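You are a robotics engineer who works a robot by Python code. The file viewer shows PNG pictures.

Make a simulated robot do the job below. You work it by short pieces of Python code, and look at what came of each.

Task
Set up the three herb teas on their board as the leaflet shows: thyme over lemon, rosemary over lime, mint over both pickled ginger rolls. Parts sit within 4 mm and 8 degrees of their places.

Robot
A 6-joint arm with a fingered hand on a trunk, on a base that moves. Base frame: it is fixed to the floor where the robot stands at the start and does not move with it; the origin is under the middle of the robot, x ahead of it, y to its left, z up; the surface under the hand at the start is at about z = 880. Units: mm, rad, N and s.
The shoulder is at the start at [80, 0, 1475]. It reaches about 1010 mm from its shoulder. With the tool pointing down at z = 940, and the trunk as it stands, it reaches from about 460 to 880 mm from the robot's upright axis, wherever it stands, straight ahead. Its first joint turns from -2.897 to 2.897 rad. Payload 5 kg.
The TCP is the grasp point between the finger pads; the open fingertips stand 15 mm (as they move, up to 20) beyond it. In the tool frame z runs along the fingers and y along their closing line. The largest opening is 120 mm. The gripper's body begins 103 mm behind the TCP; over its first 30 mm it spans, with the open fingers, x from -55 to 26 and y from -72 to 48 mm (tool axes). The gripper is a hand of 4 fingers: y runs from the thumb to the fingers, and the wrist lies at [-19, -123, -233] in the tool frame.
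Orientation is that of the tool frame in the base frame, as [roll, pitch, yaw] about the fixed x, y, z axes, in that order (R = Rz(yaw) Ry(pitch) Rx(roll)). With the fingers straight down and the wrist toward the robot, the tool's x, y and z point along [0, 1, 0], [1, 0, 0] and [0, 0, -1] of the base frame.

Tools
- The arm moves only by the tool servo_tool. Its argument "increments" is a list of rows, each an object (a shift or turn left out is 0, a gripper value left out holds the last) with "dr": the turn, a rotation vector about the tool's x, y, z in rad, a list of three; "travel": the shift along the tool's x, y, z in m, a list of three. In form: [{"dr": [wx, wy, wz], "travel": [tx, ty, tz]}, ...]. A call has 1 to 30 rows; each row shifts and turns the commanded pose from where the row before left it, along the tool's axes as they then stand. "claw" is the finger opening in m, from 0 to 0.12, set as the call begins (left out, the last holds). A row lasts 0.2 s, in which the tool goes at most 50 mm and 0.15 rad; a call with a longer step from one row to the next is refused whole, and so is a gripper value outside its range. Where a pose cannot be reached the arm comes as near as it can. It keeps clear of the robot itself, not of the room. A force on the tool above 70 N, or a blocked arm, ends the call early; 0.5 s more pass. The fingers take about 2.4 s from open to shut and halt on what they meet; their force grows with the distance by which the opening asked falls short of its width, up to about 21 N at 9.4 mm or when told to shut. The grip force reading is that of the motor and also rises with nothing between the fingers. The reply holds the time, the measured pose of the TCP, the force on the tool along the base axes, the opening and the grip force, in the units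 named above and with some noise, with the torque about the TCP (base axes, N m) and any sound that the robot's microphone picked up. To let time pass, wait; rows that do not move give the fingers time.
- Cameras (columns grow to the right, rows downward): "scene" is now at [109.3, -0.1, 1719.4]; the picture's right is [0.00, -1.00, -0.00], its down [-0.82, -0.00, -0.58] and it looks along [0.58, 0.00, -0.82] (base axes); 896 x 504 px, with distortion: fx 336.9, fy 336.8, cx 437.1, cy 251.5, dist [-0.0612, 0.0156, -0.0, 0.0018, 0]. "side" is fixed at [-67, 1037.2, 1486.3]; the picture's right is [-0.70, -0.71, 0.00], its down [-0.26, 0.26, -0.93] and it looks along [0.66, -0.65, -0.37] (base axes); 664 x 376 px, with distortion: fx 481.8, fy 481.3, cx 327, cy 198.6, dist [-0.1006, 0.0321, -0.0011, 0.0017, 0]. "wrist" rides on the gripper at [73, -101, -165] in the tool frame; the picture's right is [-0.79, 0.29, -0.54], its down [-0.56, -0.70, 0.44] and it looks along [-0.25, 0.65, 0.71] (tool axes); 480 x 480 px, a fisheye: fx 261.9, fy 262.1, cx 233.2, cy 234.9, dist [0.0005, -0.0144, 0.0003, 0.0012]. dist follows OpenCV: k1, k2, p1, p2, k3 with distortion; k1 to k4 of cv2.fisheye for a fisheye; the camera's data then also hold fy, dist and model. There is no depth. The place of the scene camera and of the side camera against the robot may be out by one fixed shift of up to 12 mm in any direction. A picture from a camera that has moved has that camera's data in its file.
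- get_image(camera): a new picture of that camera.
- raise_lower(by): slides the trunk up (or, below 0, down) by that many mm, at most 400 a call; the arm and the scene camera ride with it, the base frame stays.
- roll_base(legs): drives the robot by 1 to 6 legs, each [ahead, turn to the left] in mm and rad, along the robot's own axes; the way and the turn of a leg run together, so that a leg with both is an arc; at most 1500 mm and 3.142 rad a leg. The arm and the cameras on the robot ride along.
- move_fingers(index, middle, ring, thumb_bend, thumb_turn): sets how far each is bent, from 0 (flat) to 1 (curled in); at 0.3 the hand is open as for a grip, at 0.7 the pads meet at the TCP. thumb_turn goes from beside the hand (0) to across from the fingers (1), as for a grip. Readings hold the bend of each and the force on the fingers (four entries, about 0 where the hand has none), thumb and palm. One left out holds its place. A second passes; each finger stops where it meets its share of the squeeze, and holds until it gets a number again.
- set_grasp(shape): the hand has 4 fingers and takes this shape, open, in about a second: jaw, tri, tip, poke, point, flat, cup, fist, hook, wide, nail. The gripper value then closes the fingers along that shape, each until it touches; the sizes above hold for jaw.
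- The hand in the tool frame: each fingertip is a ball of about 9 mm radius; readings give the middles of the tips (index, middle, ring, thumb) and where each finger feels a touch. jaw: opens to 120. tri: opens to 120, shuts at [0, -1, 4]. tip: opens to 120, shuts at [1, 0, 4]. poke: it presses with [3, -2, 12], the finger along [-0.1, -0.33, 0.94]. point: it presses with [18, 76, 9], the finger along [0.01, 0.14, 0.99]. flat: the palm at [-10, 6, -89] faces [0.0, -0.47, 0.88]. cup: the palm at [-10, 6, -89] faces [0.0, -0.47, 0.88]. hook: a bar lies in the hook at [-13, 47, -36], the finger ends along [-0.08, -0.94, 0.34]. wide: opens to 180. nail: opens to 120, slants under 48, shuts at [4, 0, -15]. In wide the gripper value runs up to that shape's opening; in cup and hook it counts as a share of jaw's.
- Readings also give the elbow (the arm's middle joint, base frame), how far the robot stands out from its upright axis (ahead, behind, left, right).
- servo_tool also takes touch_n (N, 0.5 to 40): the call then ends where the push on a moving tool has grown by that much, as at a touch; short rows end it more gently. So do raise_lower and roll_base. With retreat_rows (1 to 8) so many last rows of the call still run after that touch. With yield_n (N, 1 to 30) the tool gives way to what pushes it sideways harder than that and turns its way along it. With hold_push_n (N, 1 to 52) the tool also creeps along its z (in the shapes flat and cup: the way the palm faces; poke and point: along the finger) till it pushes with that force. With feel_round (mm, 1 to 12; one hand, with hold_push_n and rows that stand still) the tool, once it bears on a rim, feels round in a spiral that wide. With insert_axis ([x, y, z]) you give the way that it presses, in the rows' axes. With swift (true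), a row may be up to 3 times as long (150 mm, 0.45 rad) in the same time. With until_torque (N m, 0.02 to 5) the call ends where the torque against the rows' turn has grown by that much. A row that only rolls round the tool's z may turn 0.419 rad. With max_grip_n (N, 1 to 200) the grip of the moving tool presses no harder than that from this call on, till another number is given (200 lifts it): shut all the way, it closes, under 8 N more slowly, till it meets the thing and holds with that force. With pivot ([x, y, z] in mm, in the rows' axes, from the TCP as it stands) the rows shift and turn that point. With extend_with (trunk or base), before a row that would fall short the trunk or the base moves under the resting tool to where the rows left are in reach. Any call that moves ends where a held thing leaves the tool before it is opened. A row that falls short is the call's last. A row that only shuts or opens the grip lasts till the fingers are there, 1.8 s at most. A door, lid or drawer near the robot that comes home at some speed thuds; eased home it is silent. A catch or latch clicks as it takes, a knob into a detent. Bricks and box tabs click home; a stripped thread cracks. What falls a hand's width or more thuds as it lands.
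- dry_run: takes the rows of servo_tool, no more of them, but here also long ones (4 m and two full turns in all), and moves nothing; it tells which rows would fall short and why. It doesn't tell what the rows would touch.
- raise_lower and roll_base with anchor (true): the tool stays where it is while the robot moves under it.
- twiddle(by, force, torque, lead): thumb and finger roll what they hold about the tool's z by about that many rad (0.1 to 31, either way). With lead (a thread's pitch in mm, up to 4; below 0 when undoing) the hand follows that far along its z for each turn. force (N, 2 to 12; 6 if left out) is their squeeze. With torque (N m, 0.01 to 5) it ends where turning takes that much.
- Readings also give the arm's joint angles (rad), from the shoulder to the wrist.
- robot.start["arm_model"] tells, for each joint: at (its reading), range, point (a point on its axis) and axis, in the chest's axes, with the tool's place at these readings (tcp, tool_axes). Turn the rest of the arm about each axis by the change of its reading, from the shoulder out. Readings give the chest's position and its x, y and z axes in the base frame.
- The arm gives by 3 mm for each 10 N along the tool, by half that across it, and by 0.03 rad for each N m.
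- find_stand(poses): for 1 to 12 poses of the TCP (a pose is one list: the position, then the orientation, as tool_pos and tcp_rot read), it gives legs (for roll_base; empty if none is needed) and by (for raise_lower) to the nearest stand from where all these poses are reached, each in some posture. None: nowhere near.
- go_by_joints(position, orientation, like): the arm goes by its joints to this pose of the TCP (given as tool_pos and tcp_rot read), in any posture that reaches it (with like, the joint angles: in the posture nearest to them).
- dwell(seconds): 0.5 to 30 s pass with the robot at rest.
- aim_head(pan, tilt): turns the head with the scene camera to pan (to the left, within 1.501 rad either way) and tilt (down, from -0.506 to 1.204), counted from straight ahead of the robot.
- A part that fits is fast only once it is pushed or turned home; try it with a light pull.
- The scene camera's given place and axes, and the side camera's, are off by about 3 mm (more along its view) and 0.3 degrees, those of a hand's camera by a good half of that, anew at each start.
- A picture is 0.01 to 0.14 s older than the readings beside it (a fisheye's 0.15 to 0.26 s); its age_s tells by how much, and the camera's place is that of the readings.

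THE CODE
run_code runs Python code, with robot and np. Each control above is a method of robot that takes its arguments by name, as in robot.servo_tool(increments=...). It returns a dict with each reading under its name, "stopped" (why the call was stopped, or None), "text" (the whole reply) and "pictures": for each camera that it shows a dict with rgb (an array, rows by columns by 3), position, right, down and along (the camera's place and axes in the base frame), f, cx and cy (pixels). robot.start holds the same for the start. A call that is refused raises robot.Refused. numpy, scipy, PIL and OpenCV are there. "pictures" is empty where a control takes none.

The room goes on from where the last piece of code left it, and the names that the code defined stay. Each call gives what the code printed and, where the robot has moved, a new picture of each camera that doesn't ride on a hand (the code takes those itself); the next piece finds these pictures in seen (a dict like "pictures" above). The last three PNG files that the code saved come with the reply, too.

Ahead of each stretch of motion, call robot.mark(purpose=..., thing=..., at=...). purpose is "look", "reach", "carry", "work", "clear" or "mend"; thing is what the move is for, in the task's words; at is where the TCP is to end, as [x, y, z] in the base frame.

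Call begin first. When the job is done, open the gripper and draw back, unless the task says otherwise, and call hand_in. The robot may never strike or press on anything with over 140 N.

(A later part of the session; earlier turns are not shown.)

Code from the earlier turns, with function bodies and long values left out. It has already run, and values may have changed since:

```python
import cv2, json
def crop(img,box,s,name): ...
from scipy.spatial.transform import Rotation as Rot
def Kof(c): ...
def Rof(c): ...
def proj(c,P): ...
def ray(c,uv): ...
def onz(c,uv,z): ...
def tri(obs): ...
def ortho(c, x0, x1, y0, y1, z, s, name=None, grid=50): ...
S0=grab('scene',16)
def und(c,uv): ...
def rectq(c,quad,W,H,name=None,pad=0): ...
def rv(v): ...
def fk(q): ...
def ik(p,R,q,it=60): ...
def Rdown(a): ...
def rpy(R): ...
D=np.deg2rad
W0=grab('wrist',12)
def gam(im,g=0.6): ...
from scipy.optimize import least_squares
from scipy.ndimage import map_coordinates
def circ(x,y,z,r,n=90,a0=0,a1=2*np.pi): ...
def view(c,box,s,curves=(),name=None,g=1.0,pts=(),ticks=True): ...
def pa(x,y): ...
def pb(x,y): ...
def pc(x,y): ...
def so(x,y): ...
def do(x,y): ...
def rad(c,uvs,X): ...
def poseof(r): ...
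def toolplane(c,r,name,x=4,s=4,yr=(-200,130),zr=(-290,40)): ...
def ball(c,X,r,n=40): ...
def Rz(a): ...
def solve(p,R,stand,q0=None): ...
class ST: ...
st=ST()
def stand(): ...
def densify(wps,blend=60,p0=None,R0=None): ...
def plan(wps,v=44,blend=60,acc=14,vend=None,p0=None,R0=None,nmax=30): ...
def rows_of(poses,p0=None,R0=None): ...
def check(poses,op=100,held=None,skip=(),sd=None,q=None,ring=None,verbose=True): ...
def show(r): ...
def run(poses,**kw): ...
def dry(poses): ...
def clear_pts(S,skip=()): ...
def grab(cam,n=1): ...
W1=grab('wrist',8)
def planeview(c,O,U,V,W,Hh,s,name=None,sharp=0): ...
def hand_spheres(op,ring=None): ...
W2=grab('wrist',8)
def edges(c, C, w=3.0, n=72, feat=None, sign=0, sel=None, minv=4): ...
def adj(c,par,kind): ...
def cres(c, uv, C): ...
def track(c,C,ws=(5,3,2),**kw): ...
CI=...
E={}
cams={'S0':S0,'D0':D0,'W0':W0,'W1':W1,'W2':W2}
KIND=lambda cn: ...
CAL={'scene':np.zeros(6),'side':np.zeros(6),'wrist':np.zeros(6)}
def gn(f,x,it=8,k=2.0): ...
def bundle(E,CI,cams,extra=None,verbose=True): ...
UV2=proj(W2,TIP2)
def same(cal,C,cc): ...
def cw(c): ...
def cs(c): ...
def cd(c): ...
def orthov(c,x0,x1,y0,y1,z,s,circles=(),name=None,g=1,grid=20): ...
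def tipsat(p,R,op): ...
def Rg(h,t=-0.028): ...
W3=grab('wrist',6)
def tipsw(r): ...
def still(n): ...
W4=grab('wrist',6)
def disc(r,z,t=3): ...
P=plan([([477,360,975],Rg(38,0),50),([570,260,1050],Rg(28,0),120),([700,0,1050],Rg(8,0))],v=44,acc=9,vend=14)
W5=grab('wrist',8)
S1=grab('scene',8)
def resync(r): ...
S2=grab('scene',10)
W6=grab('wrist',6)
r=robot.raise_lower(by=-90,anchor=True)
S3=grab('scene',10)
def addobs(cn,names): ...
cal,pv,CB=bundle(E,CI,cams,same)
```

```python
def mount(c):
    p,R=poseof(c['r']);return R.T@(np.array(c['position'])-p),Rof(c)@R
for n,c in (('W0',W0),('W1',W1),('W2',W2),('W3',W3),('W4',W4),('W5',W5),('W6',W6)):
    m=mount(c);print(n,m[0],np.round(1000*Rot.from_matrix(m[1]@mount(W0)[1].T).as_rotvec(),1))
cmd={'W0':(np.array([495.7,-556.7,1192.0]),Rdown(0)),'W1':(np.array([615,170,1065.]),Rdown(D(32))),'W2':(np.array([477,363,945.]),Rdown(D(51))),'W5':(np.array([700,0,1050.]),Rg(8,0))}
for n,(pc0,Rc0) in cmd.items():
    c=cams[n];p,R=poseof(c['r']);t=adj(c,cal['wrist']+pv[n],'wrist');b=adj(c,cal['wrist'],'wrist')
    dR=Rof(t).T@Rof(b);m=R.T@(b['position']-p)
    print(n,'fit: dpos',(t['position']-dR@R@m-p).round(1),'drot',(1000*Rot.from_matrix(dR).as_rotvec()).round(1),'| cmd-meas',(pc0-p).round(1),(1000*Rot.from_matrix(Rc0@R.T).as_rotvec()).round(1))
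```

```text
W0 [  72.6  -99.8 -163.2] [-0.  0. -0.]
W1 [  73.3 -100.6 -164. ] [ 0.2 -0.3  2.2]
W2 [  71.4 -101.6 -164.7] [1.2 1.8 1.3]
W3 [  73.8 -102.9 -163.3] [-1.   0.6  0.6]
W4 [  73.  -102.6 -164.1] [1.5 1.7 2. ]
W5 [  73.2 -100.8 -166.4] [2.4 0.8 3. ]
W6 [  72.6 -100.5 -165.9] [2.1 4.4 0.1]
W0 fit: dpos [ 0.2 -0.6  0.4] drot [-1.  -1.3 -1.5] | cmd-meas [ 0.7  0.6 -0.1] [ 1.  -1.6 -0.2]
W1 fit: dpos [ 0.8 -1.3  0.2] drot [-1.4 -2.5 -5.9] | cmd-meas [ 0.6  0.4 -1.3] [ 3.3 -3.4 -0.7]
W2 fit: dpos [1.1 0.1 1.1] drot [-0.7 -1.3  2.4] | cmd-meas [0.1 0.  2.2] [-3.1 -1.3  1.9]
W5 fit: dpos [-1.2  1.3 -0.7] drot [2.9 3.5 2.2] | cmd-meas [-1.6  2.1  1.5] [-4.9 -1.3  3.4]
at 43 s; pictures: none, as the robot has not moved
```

```python
def bundle(E,CI,cams,extra=None,verbose=True):
    ks=sorted({k for _,k in E});cs=sorted({c for c,_ in E});C0=np.concatenate([CI[k] for k in ks]).astype(float)
    def unpack(x):
        cal={'scene':x[0:6],'side':x[6:12],'wrist':x[12:18]};o=18
        pv={c:x[o+6*i:o+6*i+6] for i,c in enumerate(cs)};o+=6*len(cs)
        C={k:x[o+4*i:o+4*i+4] for i,k in enumerate(ks)}
        return cal,pv,C
    cache={};cc0={}
    def f(x):
        cal,pv,C=unpack(x);res=[]
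        cp={c:cal[KIND(c)]+pv[c] for c in cs};cc={}
        for c in cs:
            key=(c,cp[c].tobytes())
            if key not in cc0: cc0[key]=adj(cams[c],cp[c],KIND(c))
            cc[c]=cc0[key]
        for (c,k),e in E.items():
            if len(e)<6: continue
            key=(c,k,cp[c].tobytes(),C[k].tobytes())
            if key not in cache: cache[key]=cres(cc[c],e[::max(1,len(e)//18)],C[k])/(0.35 if k[0] in 'hk' else .25)
            res.append(cache[key])
        sh=cal['scene'][:3]@Rof(S0)
        res+= [sh/8,(sh-cal['side'][:3])/5,cal['scene'][3:]/5,cal['side'][3:]/5,cal['wrist'][:3]/1.7,cal['wrist'][3:]/3,(x[-len(C0):]-C0)/20]
        for c in cs: res.append(pv[c]/({'W':[1,1,1,2.5,2.5,2.5],'S':[.5,.5,.5,.7,.7,.7],'D':[.01]*6}[c[0]]))
        if extra: res.append(extra(cal,C,cc))
        return np.concatenate(res)
    x0=np.r_[CAL['scene'],CAL['side'],CAL['wrist'],np.zeros(6*len(cs)),C0]
    x,r,sd=gn(f,x0)
    cal,pv,C=unpack(x);scal,_,sC=unpack(sd)
    if verbose:
        print('chi',np.sqrt(np.mean(r**2)))
        for k in cal: print(k,cal[k],'+-',scal[k])
        for k in C: print(k,C[k],'+-',sC[k])
    return cal,pv,C
MT=np.mean([mount(c)[0] for c in (W0,W1,W2,W3,W4,W5,W6)],0)
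MR=Rot.from_matrix([mount(c)[1] for c in (W0,W1,W2,W3,W4,W5,W6)]).mean().as_matrix()
print(MT,MR)
def toolcam(c=None):
    d=dict(c if c is not None else W0);d['position']=MT.copy();d['right'],d['down'],d['along']=MR;return d
TIPS_T=np.array(W2['r']['fingertips'])[:2];UVT=proj(toolcam(),TIPS_T);print(UVT,UV2)
def same(cal,C,cc):
    a=np.array([C['c1'][2]-C['c2'][2],C['c3'][2]-C['c2'][2],C['h1'][2]-C['h2'][2],C['h3'][2]-C['h2'][2],C['lidP'][2]-C['lidY'][2],C['lidG'][2]-C['lidY'][2],C['h1'][3]-C['h2'][3],C['h3'][3]-C['h2'][3]])/0.3
    return np.r_[a,(proj(adj(toolcam(),cal['wrist'],'wrist'),TIPS_T)-UV2).ravel()/1.0]
cal,pv,CB=bundle(E,CI,cams,same)
CAL.update({k:v.copy() for k,v in cal.items()});CI.update({k:v.copy() for k,v in CB.items()})
h=CI['h1']
P=plan([([900,-225,1045],Rg(0,0),110),([h[0],h[1],980],Rg(0,0))],v=44,vend=10)
check(P,op=60,held=disc(32,8));dry(P)
```

```text
[  72.8 -101.3 -164.5] [[-0.8  0.3 -0.5]
 [-0.6 -0.7  0.4]
 [-0.3  0.7  0.7]]
[[233.8 238.8]
 [252.6 253.1]] [[232.7 237.7]
 [251.5 252.1]]
chi 0.5649688785588305
scene [-1.3 -3.2  7.2 -2.5 -1.9 -3.3] +- [1.5 1.8 1.7 1.9 1.4 1.5]
side [ 2.6  3.9  3.2 -6.2  1.1 -3. ] +- [2.5 2.7 2.7 1.8 2.  1.8]
wrist [ 1.3  1.2 -0.6 -0.2 -1.3 -2.5] +- [0.7 0.7 1.5 1.8 1.7 1.6]
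c1 [478.4 358.3 899.8  31.2] +- [1.3 1.  1.5 0.1]
c2 [488.7 264.1 899.6  31.3] +- [1.2 0.9 1.5 0.1]
c3 [499.2 169.6 899.4  31.2] +- [1.2 0.9 1.5 0.1]
h1 [ 933.4 -263.3  905.4   32.2] +- [2.3 1.3 2.3 0.2]
h2 [ 945.7 -380.9  905.4   32.3] +- [2.4 1.4 2.3 0.2]
h3 [ 957.2 -498.4  905.5   32.6] +- [2.5 1.7 2.4 0.2]
knobY [582.1 181.7 910.2  10.9] +- [1.3 0.9 1.5 0.1]
lemon [717.4 238.2 891.2  23.5] +- [1.4 0.9 1.5 0.1]
lidG [ 536.1 -130.2  893.3   38.7] +- [1.3 1.  1.5 0.2]
lidP [519.8 -44.6 893.5  38.9] +- [1.2 0.9 1.5 0.1]
lidY [582.6 181.8 893.3  38.9] +- [1.3 0.9 1.5 0.1]
lime [686.5 301.5 899.7  21. ] +- [1.4 1.  1.5 0.1]
12 rows; ik err 0.0 q4 1.22..2.04 q6 -1.86..-1.33 q2min 0.45 dqmax 0.12 | near: {'hand-wall': (18, 11)}
every row is in reach
fingertips at the last pose, as now bent (base frame): [[966.0, -248.0, 972.0], [967.0, -270.0, 972.0], [926.0, -292.0, 1054.0], [891.0, -259.0, 975.0]]
at 43 s; pictures: scene, side
```

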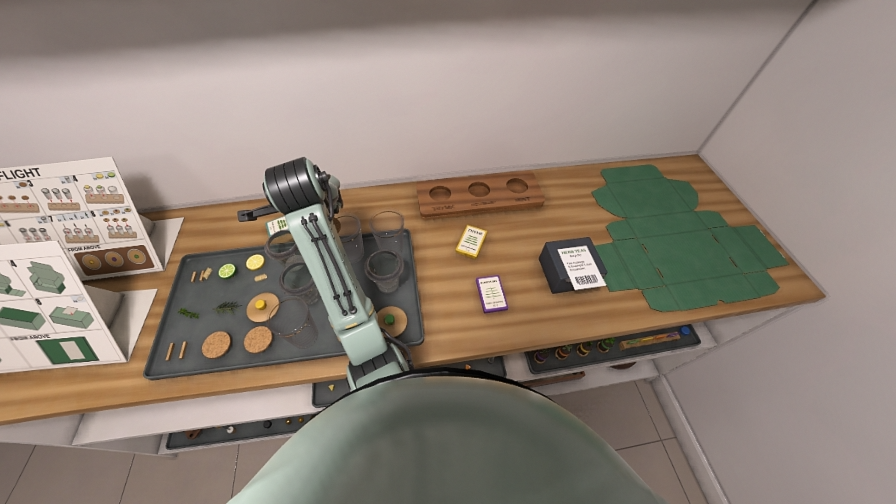

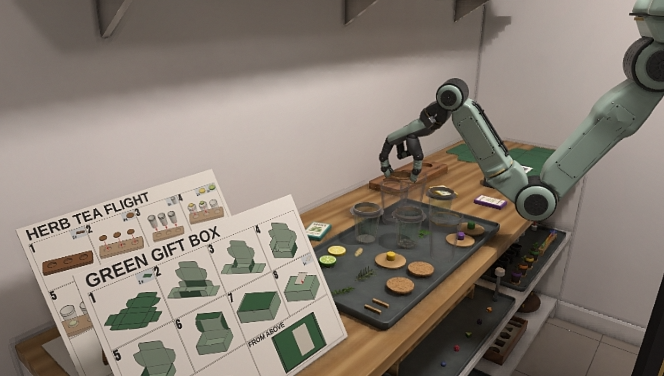

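```python
def dtips(travel,dr=(0,0,0)):
    d=robot.dry_run(increments=[{'travel':list(travel),'dr':list(dr)}]);t=d['text']
    return np.array(json.loads(t[t.index('[[',t.index('fingertips')):].split('\n')[0]))
print(dtips([0,0,0]),tipsw(st.r))
print(robot.dry_run(increments=[{'travel':[0,1.5,0]}]))
def cmdpose(n=10):
    rng=np.random.default_rng(0);A=[];B=[];T=np.array(st.r['fingertips'])
    for i in range(n):
        t=rng.normal(size=3);t*=1.5/np.linalg.norm(t)
        for s in(1,-1):
            A.append(T.mean(0)+s*t*1000);B.append(dtips((s*t).tolist()).mean(0))
    A=np.array(A);B=np.array(B);Rr,_=Rot.align_vectors(B-B.mean(0),A-A.mean(0));R=Rr.as_matrix();p=B.mean(0)-R@A.mean(0)
    return p,R,np.abs(A@R.T+p-B).max()
p,R,e=cmdpose(4);print(p,1000*Rot.from_matrix(R@st.R.T).as_rotvec(),e)
```

```text
[[ 730.   19. 1044.]
 [ 734.   -2. 1044.]
 [ 697.  -30. 1126.]
 [ 657.   -2. 1047.]] [[ 731.3   18.2 1045.2]
 [ 735.1   -2.9 1045. ]
 [ 698.6  -30.7 1126.3]
 [ 658.1   -3.5 1046.5]]
{'stopped': None, 'text': 'would fall short: row 1 (row 1: the arm is stretched; short by 1189.0 mm and 0.0 rad; no clear posture reaches the last pose from here; with extend_with the robot looks for a place from which the rows are in reach)\nfingertips at the last pose, as now bent (base frame): [[2215.0, 233.0, 1039.0], [2219.0, 211.0, 1039.0], [2182.0, 183.0, 1121.0], [2142.0, 211.0, 1041.0]]', 'would fall short': 'row 1 (row 1: the arm is stretched; short by 1189.0 mm and 0.0 rad; no clear posture reaches the last pose from here; with extend_with the robot looks for a place from which the rows are in reach)', 'fingertips at the last pose, as now bent (base frame)': [[2215.0, 233.0, 1039.0], [2219.0, 211.0, 1039.0], [2182.0, 183.0, 1121.0], [2142.0, 211.0, 1041.0]], 'pictures': {}}
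[ 696.9    3.4 1049.4] [3.6 4.3 3. ] 0.31779101551524036
at 43 s; pictures: scene, side
```

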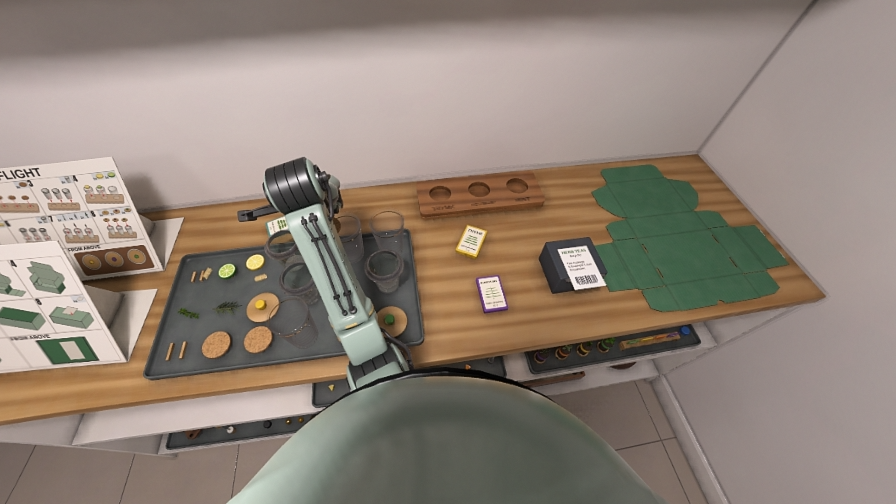

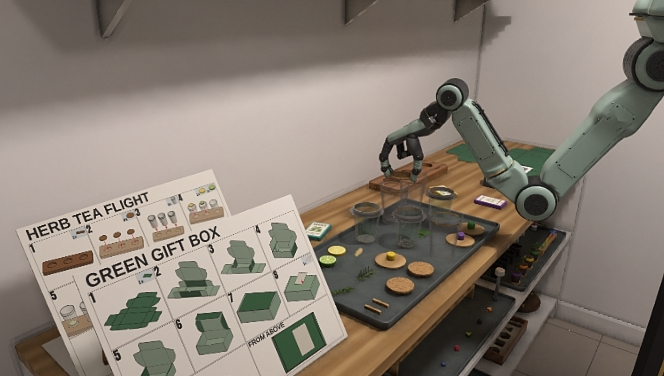

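```python
def sync(n=3):
    p,R,e=cmdpose(n);print('sync',(p-st.p).round(1),(1000*Rot.from_matrix(R@st.R.T).as_rotvec()).round(1));st.p,st.R=p,R
def wshot(n=8):
    c=grab('wrist',n);c['r']=st.r;c['cmd']=(st.p.copy(),st.R.copy())
    # pose: mean of the picture's own data and the tool reading
    p,R=poseof(st.r);pos=(np.array(c['position'])+p+R@MT)/2
    Rm=Rot.from_matrix([Rof(c),MR@R.T]).mean().as_matrix()
    c['position']=pos;c['right'],c['down'],c['along']=Rm
    c['tool']=(pos-(Rm.T@MR)@MT,Rm.T@MR)
    return c
sync(4)
P=plan([([900,-225,1045],Rg(0,0),110),([h[0]+1.5,h[1],980],Rg(0,0))],v=44,vend=10)
r=run(P);print(r['fingertips']);sync()
W7=wshot();cams['W7']=W7
view(cw(W7),(90,190,330,420),5,[circ(*CI['h1'],n=40),circ(*CI['h2'],n=40)],name='a.png',g=.7)
```

```text
sync [-3.1  3.4 -0.6] [3.6 4.3 3. ]
t 45.7 pos [934.4, -261.8, 980.2] err [-0.5  1.5  0.2] rot err mrad [ 4.  1. -1.] F [0.6, -0.3, 0.0] open 54.8 grip 6.1 ff [2.3, 3.7, 0.0, 0.0, 5.7, 0.0] chest z 1386.5  
    touch [[9.6, 27.7, 4.7], [-10.8, 29.1, 5.4], None, [-1.6, -31.8, 4.4]]
    joints allow a turn about the tool's z of [1.396, -1.047]
[[10.8, 35.1, 4.6], [-10.6, 35.9, 4.7], [-32.7, -4.3, -76.6], [-0.2, -40.1, 4.1]]
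sync [-0.1  0.1  0.1] [0.1 0.4 0.1]
at 46 s; pictures: scene, side, a.png
```

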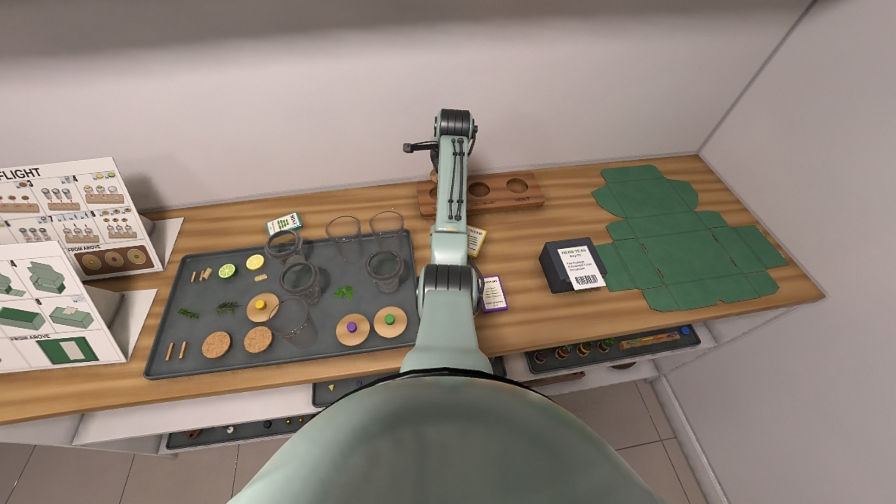

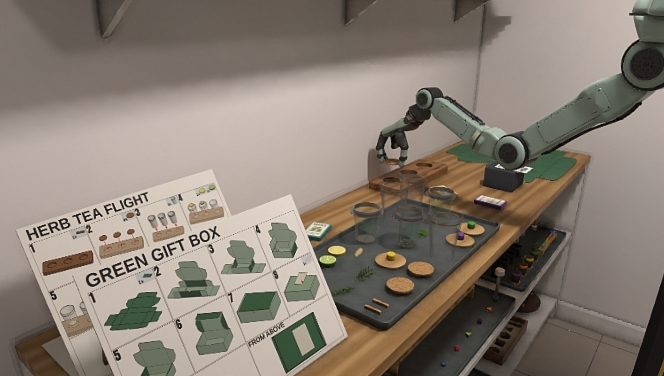

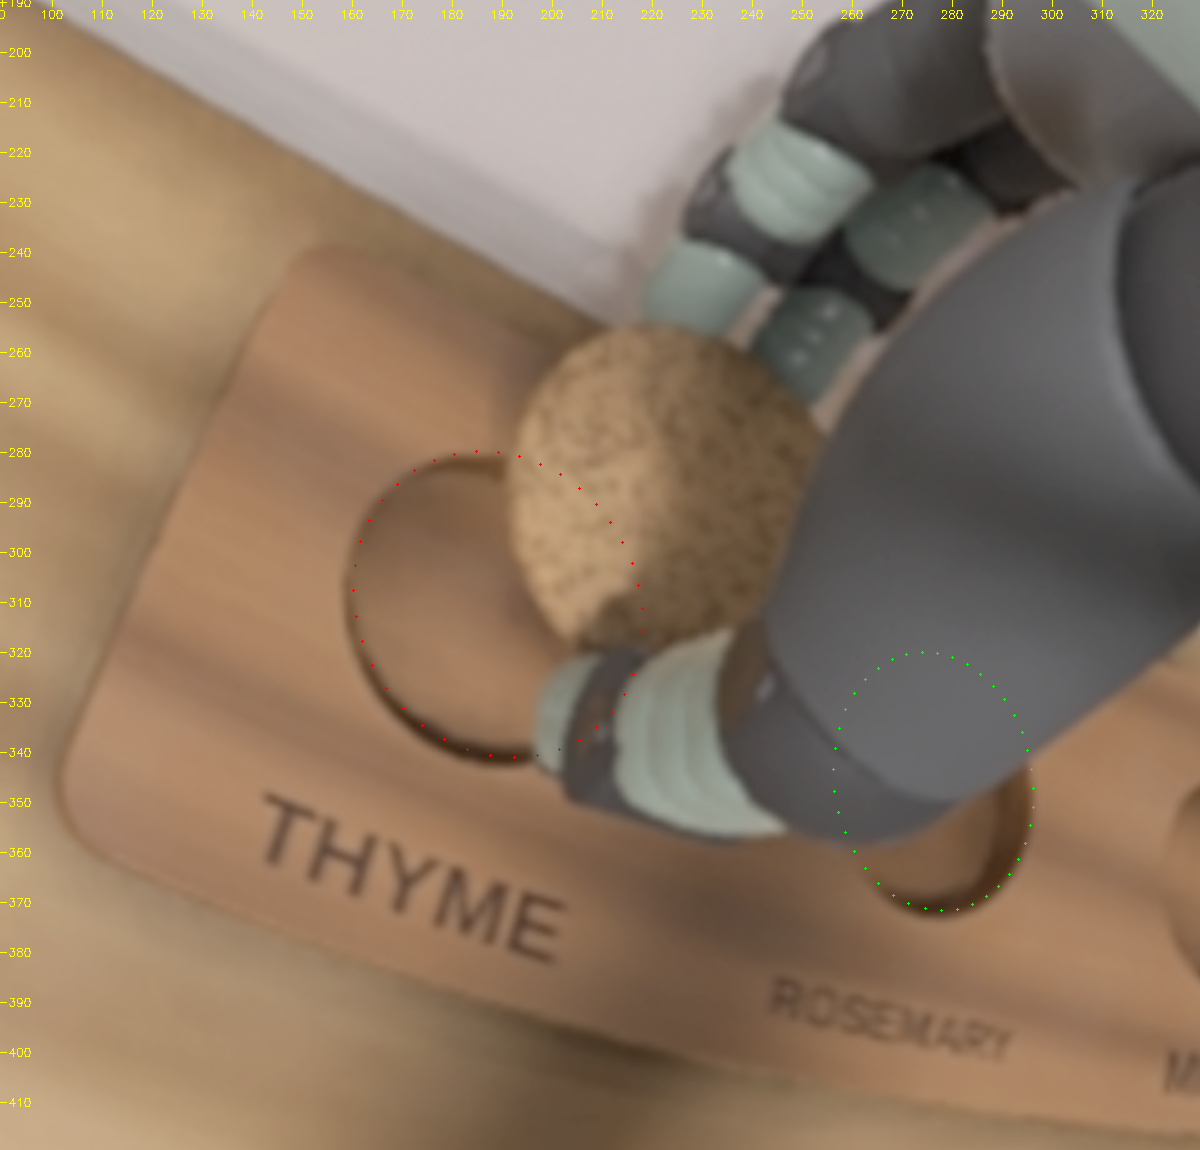

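```python
from matplotlib.path import Path as MPath
```

```text
Traceback (most recent call last):
  File "code28", line 2, in <module>
    from matplotlib.path import Path as MPath
ModuleNotFoundError: No module named 'matplotlib'
at 46 s; pictures: none, as the robot has not moved
```

```python
def inpoly(poly,u): return cv2.pointPolygonTest(np.array(poly,np.float32),(float(u[0]),float(u[1])),False)>=0
THUMB=[(193,335),(197,318),(212,315),(232,311),(240,303),(248,277),(262,254),(290,230),(480,150),(480,480),(400,390),(345,305),(297,344),(262,362),(235,362),(200,354)]
COAST=[(188,290),(193,268),(215,250),(245,255),(262,275),(240,325),(200,325)]
free=lambda P,u: not inpoly(THUMB,u) and not inpoly(COAST,u)
c=cw(W7)
for k in('h1','h2'):
    e,C=track(c,CI[k],feat=[1,0,0],sign=-1,ws=(3,2,1.5),minv=2,sel=free,n=120);E[('W7',k)]=e
    s=least_squares(lambda x:cres(c,e,np.r_[x[:2],CI[k][2],x[2]]),C[[0,1,3]]);print(k,len(e),C,s.x,np.sqrt(np.mean(s.fun**2)))
# held coaster in the tool frame (z up flipped frame: use a level camera with the tool at the origin)
def heldcam(c):
    d=dict(c);R=Rdown(0);d['position']=R@MT;d['right'],d['down'],d['along']=MR@R.T;return adj(d,CAL['wrist'],'wrist')
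def heldfit(c,r0=31.3,z0=-3.,**kw):
    hc=heldcam(c)
    sel=lambda P,u: not inpoly(THUMB,u)
    e1=edges(hc,[-1.5,0,z0,r0],3,120,feat=[1,-.3,-.7],sign=1,sel=sel,minv=2)
    return hc,e1
hc,e1=heldfit(W7)
im=view(hc,(150,235,270,350),9,[circ(-1.5,0,-3,31.3,40),circ(-1.5,0,-9,31.3,40)],'a.png',g=.7,pts=np.vstack([e1,E[('W7','h1')]]))
```

```text
h1 65 [ 931.4 -262.3  905.4   32.6] [ 931.4 -262.3   32.6] 0.09177756319172517
h2 49 [ 943.9 -380.6  905.4   32.6] [ 944.  -380.5   32.7] 0.06598379616060192
at 46 s; pictures: a.png
```

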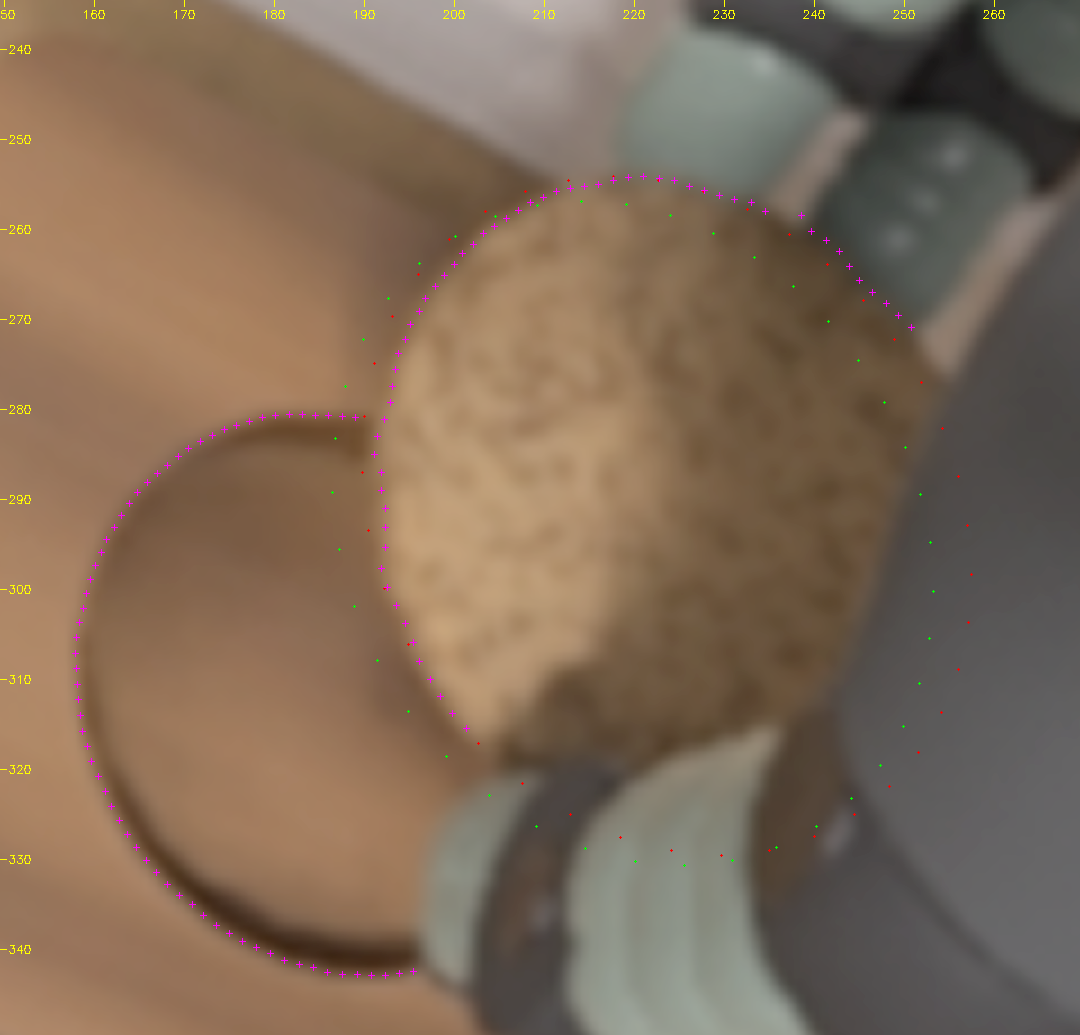

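```python
def fitz(c,e,C,r):
    s=least_squares(lambda x:cres(c,e,np.r_[x,r]),np.array(C[:3],float),loss='soft_l1',f_scale=.3)
    sd=np.sqrt(np.diag(np.linalg.inv(s.jac.T@s.jac)))*.25
    return s.x,np.sqrt(np.mean(s.fun**2)),sd
print(fitz(hc,e1,[-1.5,0,-3],31.3))
for z in(-1,-2,-3,-4,-5):
    s=least_squares(lambda x:cres(hc,e1,np.r_[x[:2],z,31.3]),[0,0.],loss='soft_l1',f_scale=.3);print(z,s.x,np.sqrt(np.mean(s.fun**2)).round(2))
# the same coaster just before lifting (level on its sticks) for comparison
for n,c_ in(('W4',W4),('W5',W5)):
    hc_,e_=heldfit(c_);print(n,len(e_),fitz(hc_,e_,[-1.5,0,-3],31.3))
c=cw(W7);print(fitz(c,E[('W7','h1')],CI['h1'],32.6),W7['tool'][0])
cal,pv,CB=bundle(E,CI,cams,same);print(pv['W7'])
```

```text
(array([-6. ,  0.1,  4.5]), np.float64(0.3594349024369485), array([0.3, 0.1, 0.5]))
-1 [-2.2 -1.2] 0.63
-2 [-1.5 -1.5] 0.71
-3 [-0.9 -1.7] 0.79
-4 [-0.2 -1.9] 0.87
-5 [ 0.5 -2.2] 0.95
W4 64 (array([-5.9,  0.7,  5.6]), np.float64(0.26744903550998367), array([0.3, 0.1, 0.5]))
W5 60 (array([-5.3,  0.6,  3.7]), np.float64(0.3151978130974616), array([0.3, 0.1, 0.5]))
(array([ 931.2, -262.2,  905.8]), np.float64(0.09180304165601619), array([0.2, 0.1, 0.5])) [ 934.4 -262.3  979.9]
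chi 0.5578861046630907
scene [-2.2 -3.   7.9 -2.3 -1.6 -3.6] +- [1.4 1.8 1.6 1.8 1.3 1.4]
side [ 3.2  2.9  2.7 -6.1  1.1 -3.2] +- [2.4 2.6 2.7 1.8 1.9 1.8]
wrist [ 1.4  1.2 -0.6  0.2 -1.6 -2.6] +- [0.7 0.7 1.4 1.7 1.6 1.6]
c1 [478.2 358.2 900.3  31.1] +- [1.3 1.  1.5 0.1]
c2 [488.6 264.  900.1  31.2] +- [1.2 0.9 1.5 0.1]
c3 [499.  169.7 899.9  31.2] +- [1.2 0.8 1.5 0.1]
h1 [ 930.9 -262.3  907.9   32.2] +- [1.6 1.  1.7 0.1]
h2 [ 943.3 -379.4  907.8   32.2] +- [1.6 1.1 1.7 0.1]
h3 [ 954.8 -496.4  907.9   32.5] +- [1.7 1.3 1.7 0.2]
knobY [581.8 181.8 910.7  10.9] +- [1.2 0.8 1.5 0.1]
lemon [716.9 238.2 891.7  23.5] +- [1.4 0.9 1.5 0.1]
lidG [ 535.9 -129.7  893.8   38.7] +- [1.2 0.9 1.5 0.2]
lidP [519.7 -44.2 894.   38.8] +- [1.1 0.8 1.5 0.1]
lidY [582.3 182.  893.8  38.8] +- [1.2 0.8 1.5 0.1]
lime [686.1 301.5 900.2  20.9] +- [1.4 0.9 1.5 0.1]
[ 0.5  0.1  0.7 -0.2  0.9  0.1]
at 46 s; pictures: none, as the robot has not moved
```

```python
tg=st.p+[-2.1,1.8,-56]
P=plan([(tg,Rg(0,0))],v=22,acc=12,vend=6)
r=run(P);print(r['fingertips'])
W8=wshot()
hc,e1=heldfit(W8)
view(cw(W8),(110,200,330,420),5,[circ(931.2,-262.2,905.8,32.6,n=60)],name='a.png',g=.7)
D2=grab('side',8);view(cd(D2),(360,140,450,205),12,[circ(*CI['h1'],n=30)],name='b.png',g=.7)
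```

```text
t 47.1 pos [932.1, -263.0, 923.0] err [-0.6 -1.6 -1.1] rot err mrad [ 4.  1. -1.] F [-1.3, -0.4, 1.4] open 54.8 grip 5.9 ff [2.4, 4.1, 0.1, 0.0, 5.8, 0.0] chest z 1386.6  
    touch [[9.9, 29.5, 6.2], [-11.1, 30.3, 6.4], None, [-1.2, -32.4, 4.0]]
    joints allow a turn about the tool's z of [1.222, -0.873]
[[10.8, 35.1, 4.6], [-10.6, 35.9, 4.7], [-32.7, -4.3, -76.6], [-0.2, -40.1, 4.1]]
at 47 s; pictures: scene, side, a.png, b.png
```

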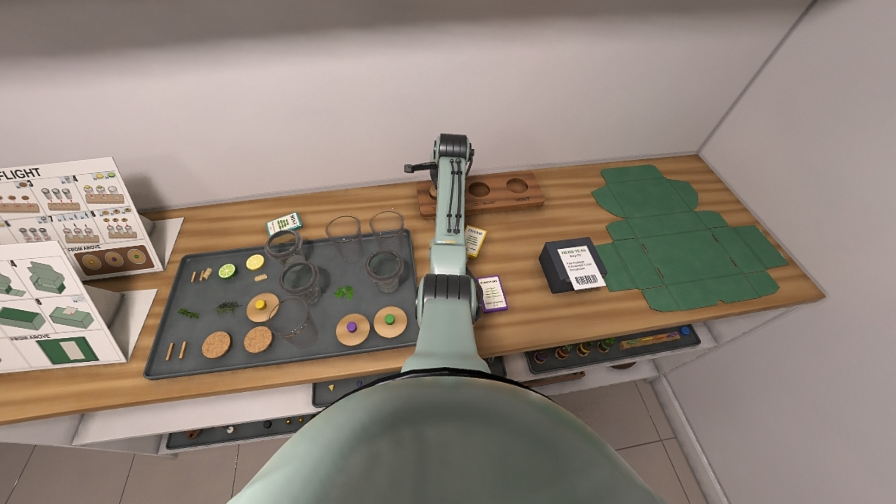

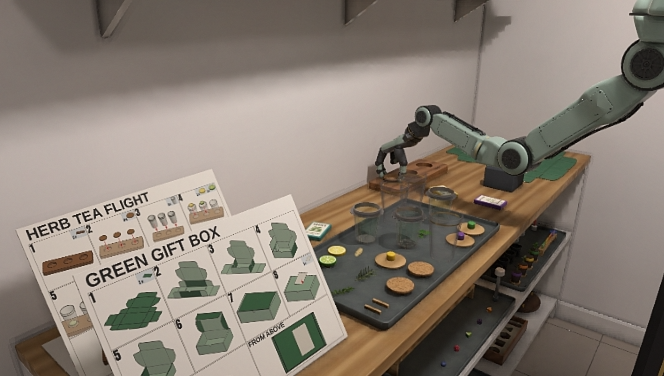

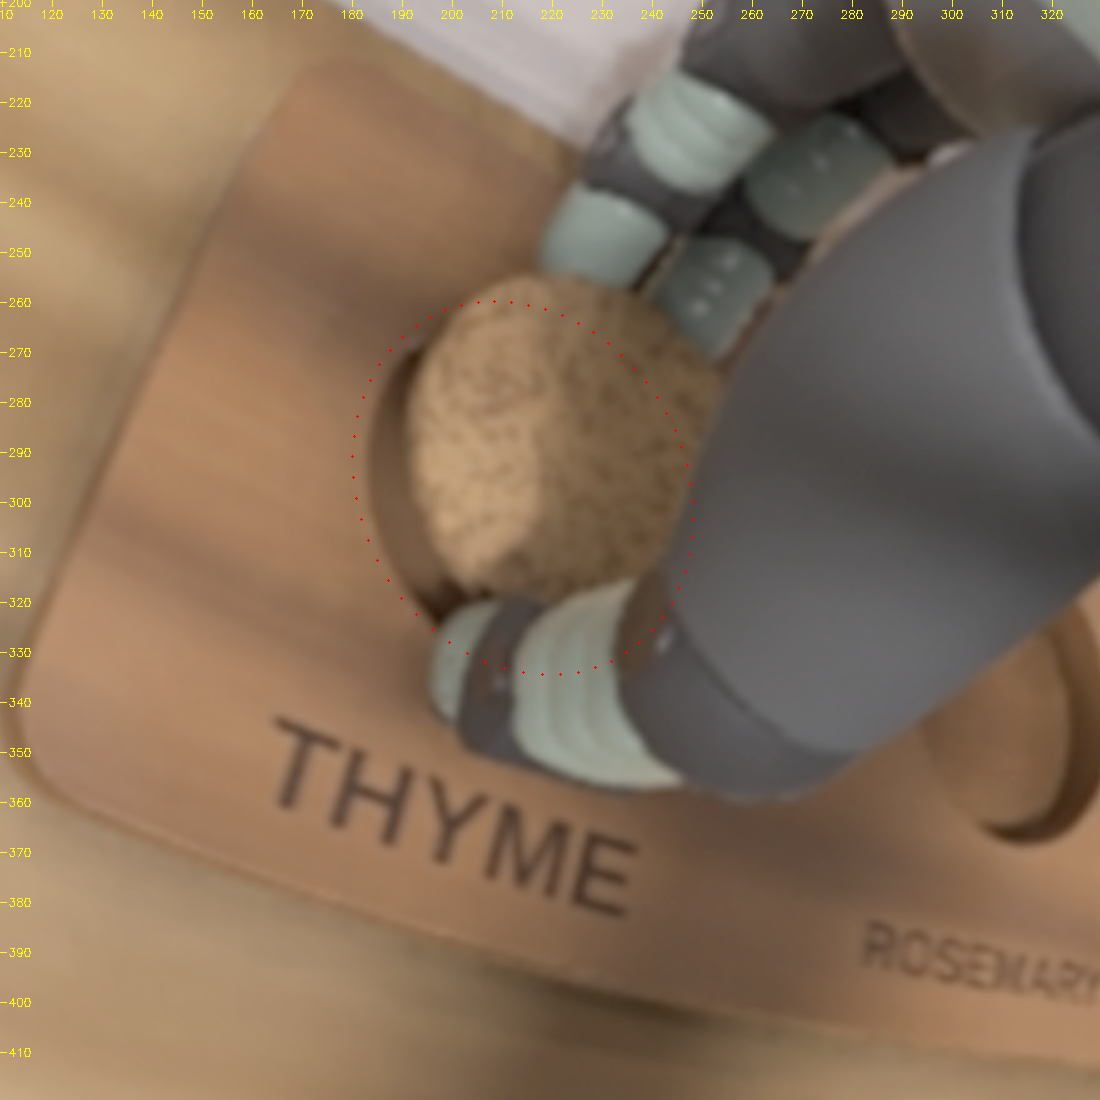

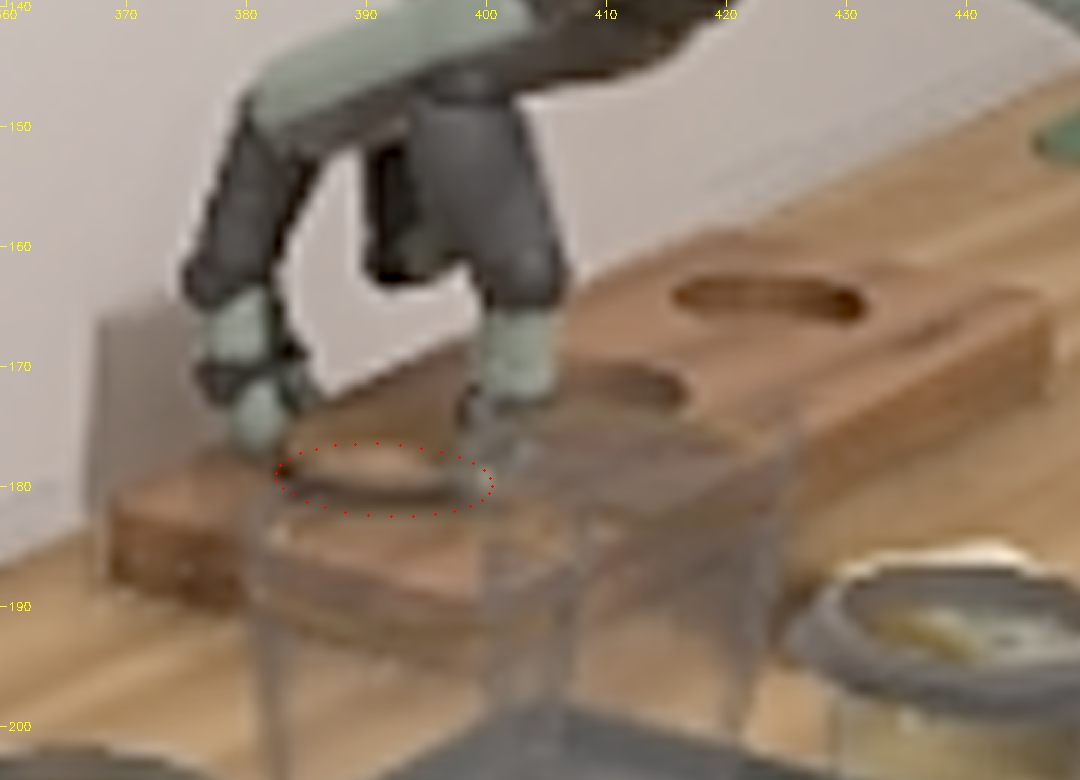

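```python
from scipy.ndimage import gaussian_filter
def hp(c,s1=0.6,s2=4):
    g=np.log(c['rgb'].astype(float)@[.5,.4,.1]+8);return gaussian_filter(g,s1)-gaussian_filter(g,s2)
def samp(F,u): return map_coordinates(F,[u[:,1],u[:,0]],order=1,mode='nearest')
c7=cw(W7)
for zb in (906,907,908,909):
    hs=[least_squares(lambda x:cres(c7,E[('W7',k)],np.r_[x[:2],zb,x[2]]),CI[k][[0,1,3]]).x for k in('h1','h2')]
    print(zb,hs,np.linalg.norm(hs[0][:2]-hs[1][:2]).round(1))
ZB=907.8
H1,H2=[least_squares(lambda x:cres(c7,E[('W7',k)],np.r_[x[:2],ZB,x[2]]),CI[k][[0,1,3]]).x for k in('h1','h2')]
BU=(H2[:2]-H1[:2]);BU/=np.linalg.norm(BU);BN=np.array([-BU[1],BU[0]])  # along the board (to the right), toward the wall
print(H1,H2,BU,BN)
def bpts(u0,u1,n0,n1,step=.8):
    U,N=np.meshgrid(np.arange(u0,u1,step),np.arange(n0,n1,step));xy=H1[:2]+U.reshape(-1,1)*BU+N.reshape(-1,1)*BN
    return np.c_[xy,np.full(len(xy),ZB)]
def reg(cref,cnew,Pts,arcs=(),prior=(1.5,1.5,1.5,3,3,3)):
    k=np.array([not inpoly(THUMB,u) and not inpoly(THUMB,v) and not inpoly(COAST,u) and not inpoly(COAST,v) for u,v in zip(proj(cref,Pts),proj(cnew,Pts))]);Pts=Pts[k]
    x=np.zeros(6)
    for s1 in(2,1,.6):
        sc=np.linalg.norm(Pts.mean(0)-cref['position'])/np.linalg.norm(Pts.mean(0)-cnew['position'])
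        a=samp(hp(cref,s1,4),proj(cref,Pts));F=hp(cnew,s1*sc,4*sc)
        def f(x):
            cc=adj(cnew,x,'wrist');b=samp(F,proj(cc,Pts));b=b*(a@a)/(a@b) if a@b>0 else b
            return np.concatenate([(a-b)/a.std()*np.sqrt(1500/len(a))*2,x/np.array(prior)]+[cres(cc,e,C)/.3 for e,C in arcs])
        x,r,sd=gn(f,x,it=10)
    cc=adj(cnew,x,'wrist');b=samp(F,proj(cc,Pts));print('reg',x,'sd',sd,'ncc %.2f'%np.corrcoef(a,b)[0,1])
    return cc
c8=reg(c7,cw(W8),np.vstack([bpts(-35,35,-68,-44),bpts(80,160,-66,-46)]))
arcs=[]
for Hh in(H1,H2):
    C=np.r_[Hh[:2],ZB,Hh[2]];e=edges(c8,C,2,120,feat=[1,0,0],sign=-1,sel=free,minv=3);e=e[np.abs(cres(c8,e,C))<1.5];print(len(e),cres(c8,e,C).mean().round(2));arcs.append((e,C))
c8=reg(c7,cw(W8),np.vstack([bpts(-35,35,-68,-44),bpts(80,160,-66,-46)]),arcs)
def toolfrom(c):
    t=adj(toolcam(),CAL['wrist'],'wrist');R=Rof(c).T@Rof(t);return np.array(c['position'])-R@t['position'],R
p8,R8=toolfrom(c8);print(p8,1000*Rot.from_matrix(R8@Rdown(0).T).as_rotvec())
cen=p8+R8@[-1.5,-1.5,2];print('coaster centre',cen,'offset from well',cen[:2]-H1[:2])
view(c8,(160,235,280,350),9,[circ(H1[0],H1[1],ZB,H1[2],n=60),circ(*cen,31.3,n=60)],name='a.png',g=.7)
```

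```text
906 [array([ 931.1, -262.1,   32.6]), array([ 943.7, -380.1,   32.6])] 118.6
907 [array([ 930.7, -261.8,   32.4]), array([ 943.2, -379.3,   32.5])] 118.1
908 [array([ 930.3, -261.5,   32.3]), array([ 942.8, -378.5,   32.3])] 117.6
909 [array([ 929.9, -261.2,   32.2]), array([ 942.3, -377.7,   32.2])] 117.1
[ 930.4 -261.6   32.3] [ 942.9 -378.7   32.4] [ 0.1 -1. ] [1.  0.1]
reg [-1.7 -1.  -1.3  1.9 -0.2 -0. ] sd [0.3 0.3 0.3 1.8 1.4 1. ] ncc 0.99
32 0.03
63 0.08
reg [-1.6 -0.8 -1.7  3.8  0.2  0.9] sd [0.2 0.2 0.2 1.2 0.7 0.8] ncc 0.99
[ 932.9 -259.8  924.6] [ 5.4 -3.6 -0.2]
coaster centre [ 931.4 -261.3  922.6] offset from well [1.  0.3]
at 47 s; pictures: a.png
```

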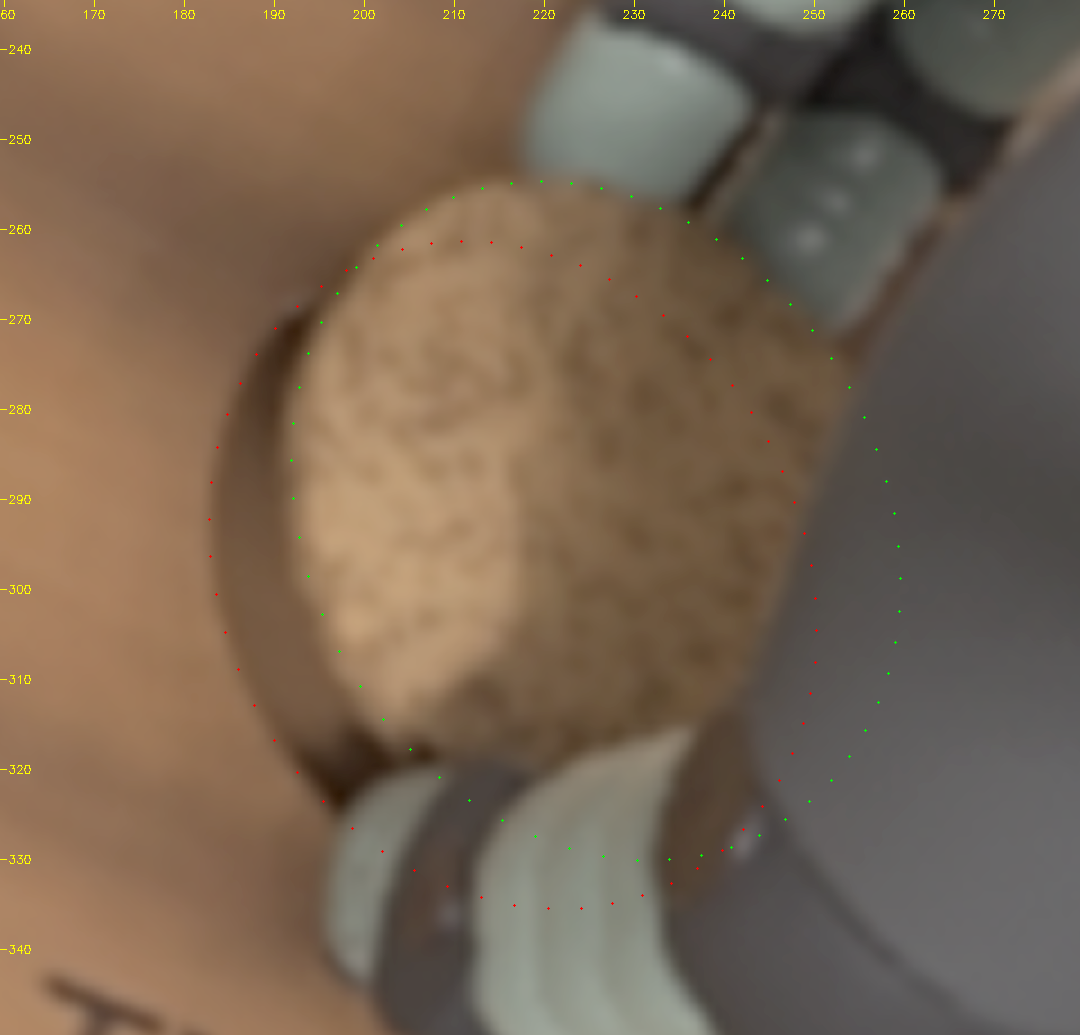

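```python
def boardfit(W,regions,holes):
    c=reg(c7,cw(W),regions);arcs=[]
    for Hh in holes:
        C=np.r_[Hh[:2],ZB,Hh[2]];e=edges(c,C,2,120,feat=[1,0,0],sign=-1,sel=free,minv=3)
        if len(e)>8: e=e[np.abs(cres(c,e,C))<1.5];arcs.append((e,C))
    c=reg(c7,cw(W),regions,arcs);return c
REG1=np.vstack([bpts(-35,35,-68,-44),bpts(80,160,-66,-46)])
r=run([(st.p+[-1.0,-0.3,0.3],st.R)])
W9=wshot();c9=boardfit(W9,REG1,(H1,H2));p9,R9=toolfrom(c9);cen=p9+R9@[-1.5,-1.5,2];print(p9,'offset',cen[:2]-H1[:2])
```

```text
t 47.6 pos [932.4, -261.9, 924.7] err [ 0.7 -0.2  0.3] rot err mrad [ 4. -2. -2.] F [-0.3, 0.1, 0.3] open 54.8 grip 5.9 ff [2.2, 3.7, 0.0, 0.0, 5.7, 0.0] chest z 1386.5  
    touch [[9.4, 28.1, 5.0], [-10.0, 29.0, 4.7], None, [-0.5, -31.9, 3.7]]
    joints allow a turn about the tool's z of [1.396, -0.873]
reg [-2.3 -0.9  1.2  2.3 -0.1  0. ] sd [0.3 0.3 0.3 1.9 1.4 1. ] ncc 0.99
reg [-2.1 -0.6  0.7  4.7  0.1  1.4] sd [0.2 0.2 0.2 1.3 0.7 0.8] ncc 0.99
[ 932.7 -259.7  924. ] offset [0.9 0.4]
at 48 s; pictures: scene, side
```

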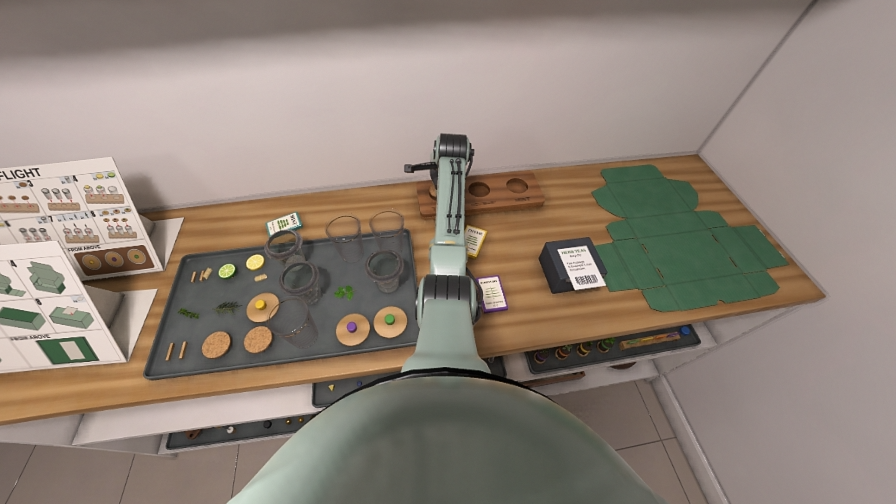

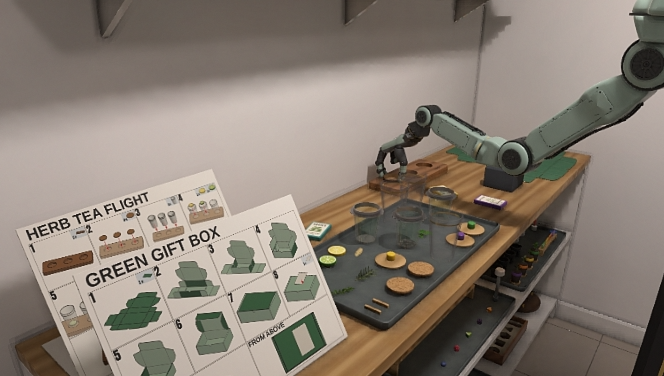

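```python
def dwell(s=0.5):
    r=robot.dwell(seconds=s);st.r=r;st.log.append(r);return r
Wx=wshot();print('same picture diff',np.abs(Wx['rgb'].astype(float)-W9['rgb']).mean())
r=dwell();show(r)
W10=wshot();print('after dwell diff',np.abs(W10['rgb'].astype(float)-W9['rgb']).mean())
c10=boardfit(W10,REG1,(H1,H2));p9,R9=toolfrom(c10);cen=p9+R9@[-1.5,-1.5,2];print(p9,'offset',cen[:2]-H1[:2])
```

```text
same picture diff 0.7366579861111111
t 48.1 pos [932.3, -261.9, 924.4] err [ 0.6 -0.2 -0. ] rot err mrad [ 4.  1. -2.] F [-0.4, -0.4, 0.3] open 54.8 grip 6.3 ff [2.3, 3.7, 0.0, 0.0, 5.7, 0.0] chest z 1386.5  
    mean force [-0.18, 0.11, -0.32]
    touch [[9.5, 28.1, 4.5], [-10.3, 29.0, 4.9], None, [-0.7, -31.8, 4.2]]
after dwell diff 3.9599175347222224
reg [-2.  -0.7 -0.1  2.6  0.3  0.5] sd [0.3 0.2 0.3 1.4 1.3 0.9] ncc 0.99
reg [-2.3 -0.2 -0.4  5.5  2.4  1.2] sd [0.2 0.2 0.2 1.  0.7 0.7] ncc 0.99
[ 931.8 -259.9  924.5] offset [-0.   0.2]
at 48 s; pictures: scene, side
```

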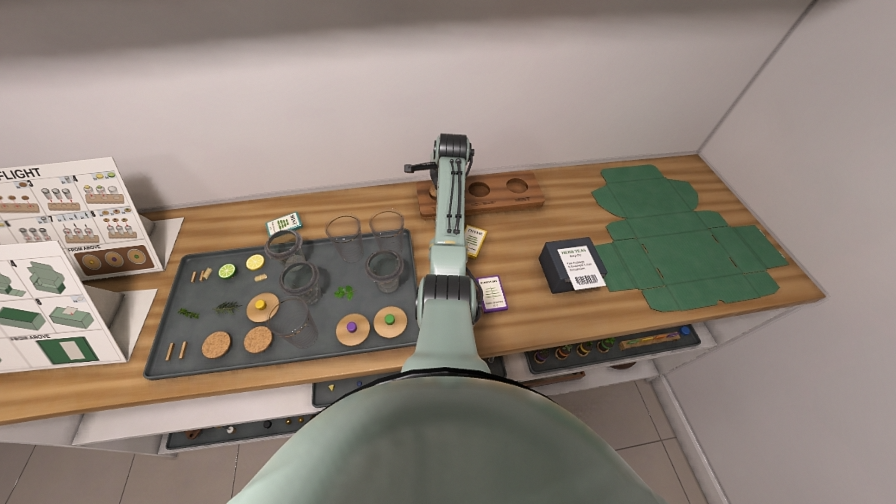

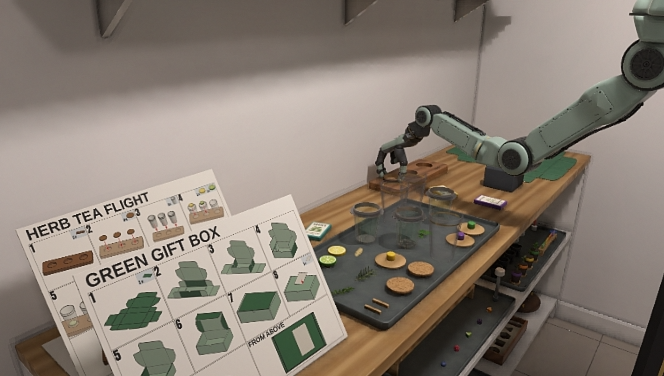

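```python
PLACE1=(st.p.copy(),st.R.copy());print(PLACE1[0])
robot.mark(purpose='clear',thing='first cork coaster',at=st.p.tolist())
r=run(still(3),claw=0.073);print(r['text'][-300:] if 'sound' in r['text'] else '')
W=wshot();view(cw(W),(140,215,340,390),5,name='a.png',g=.7)
```

```text
[ 931.7 -261.7  924.4]
t 49.9 pos [932.3, -261.9, 924.4] err [ 0.6 -0.2 -0. ] rot err mrad [ 4.  1. -1.] F [-0.1, -0.1, 0.4] open 75.1 grip 0.0 ff [0.0, 0.1, 0.0, 0.1, 0.1, 0.1] chest z 1386.5  
    mean force [-0.07, -0.03, -0.16]
    joints allow a turn about the tool's z of [1.396, -0.873]
at 50 s; pictures: scene, side, a.png
```

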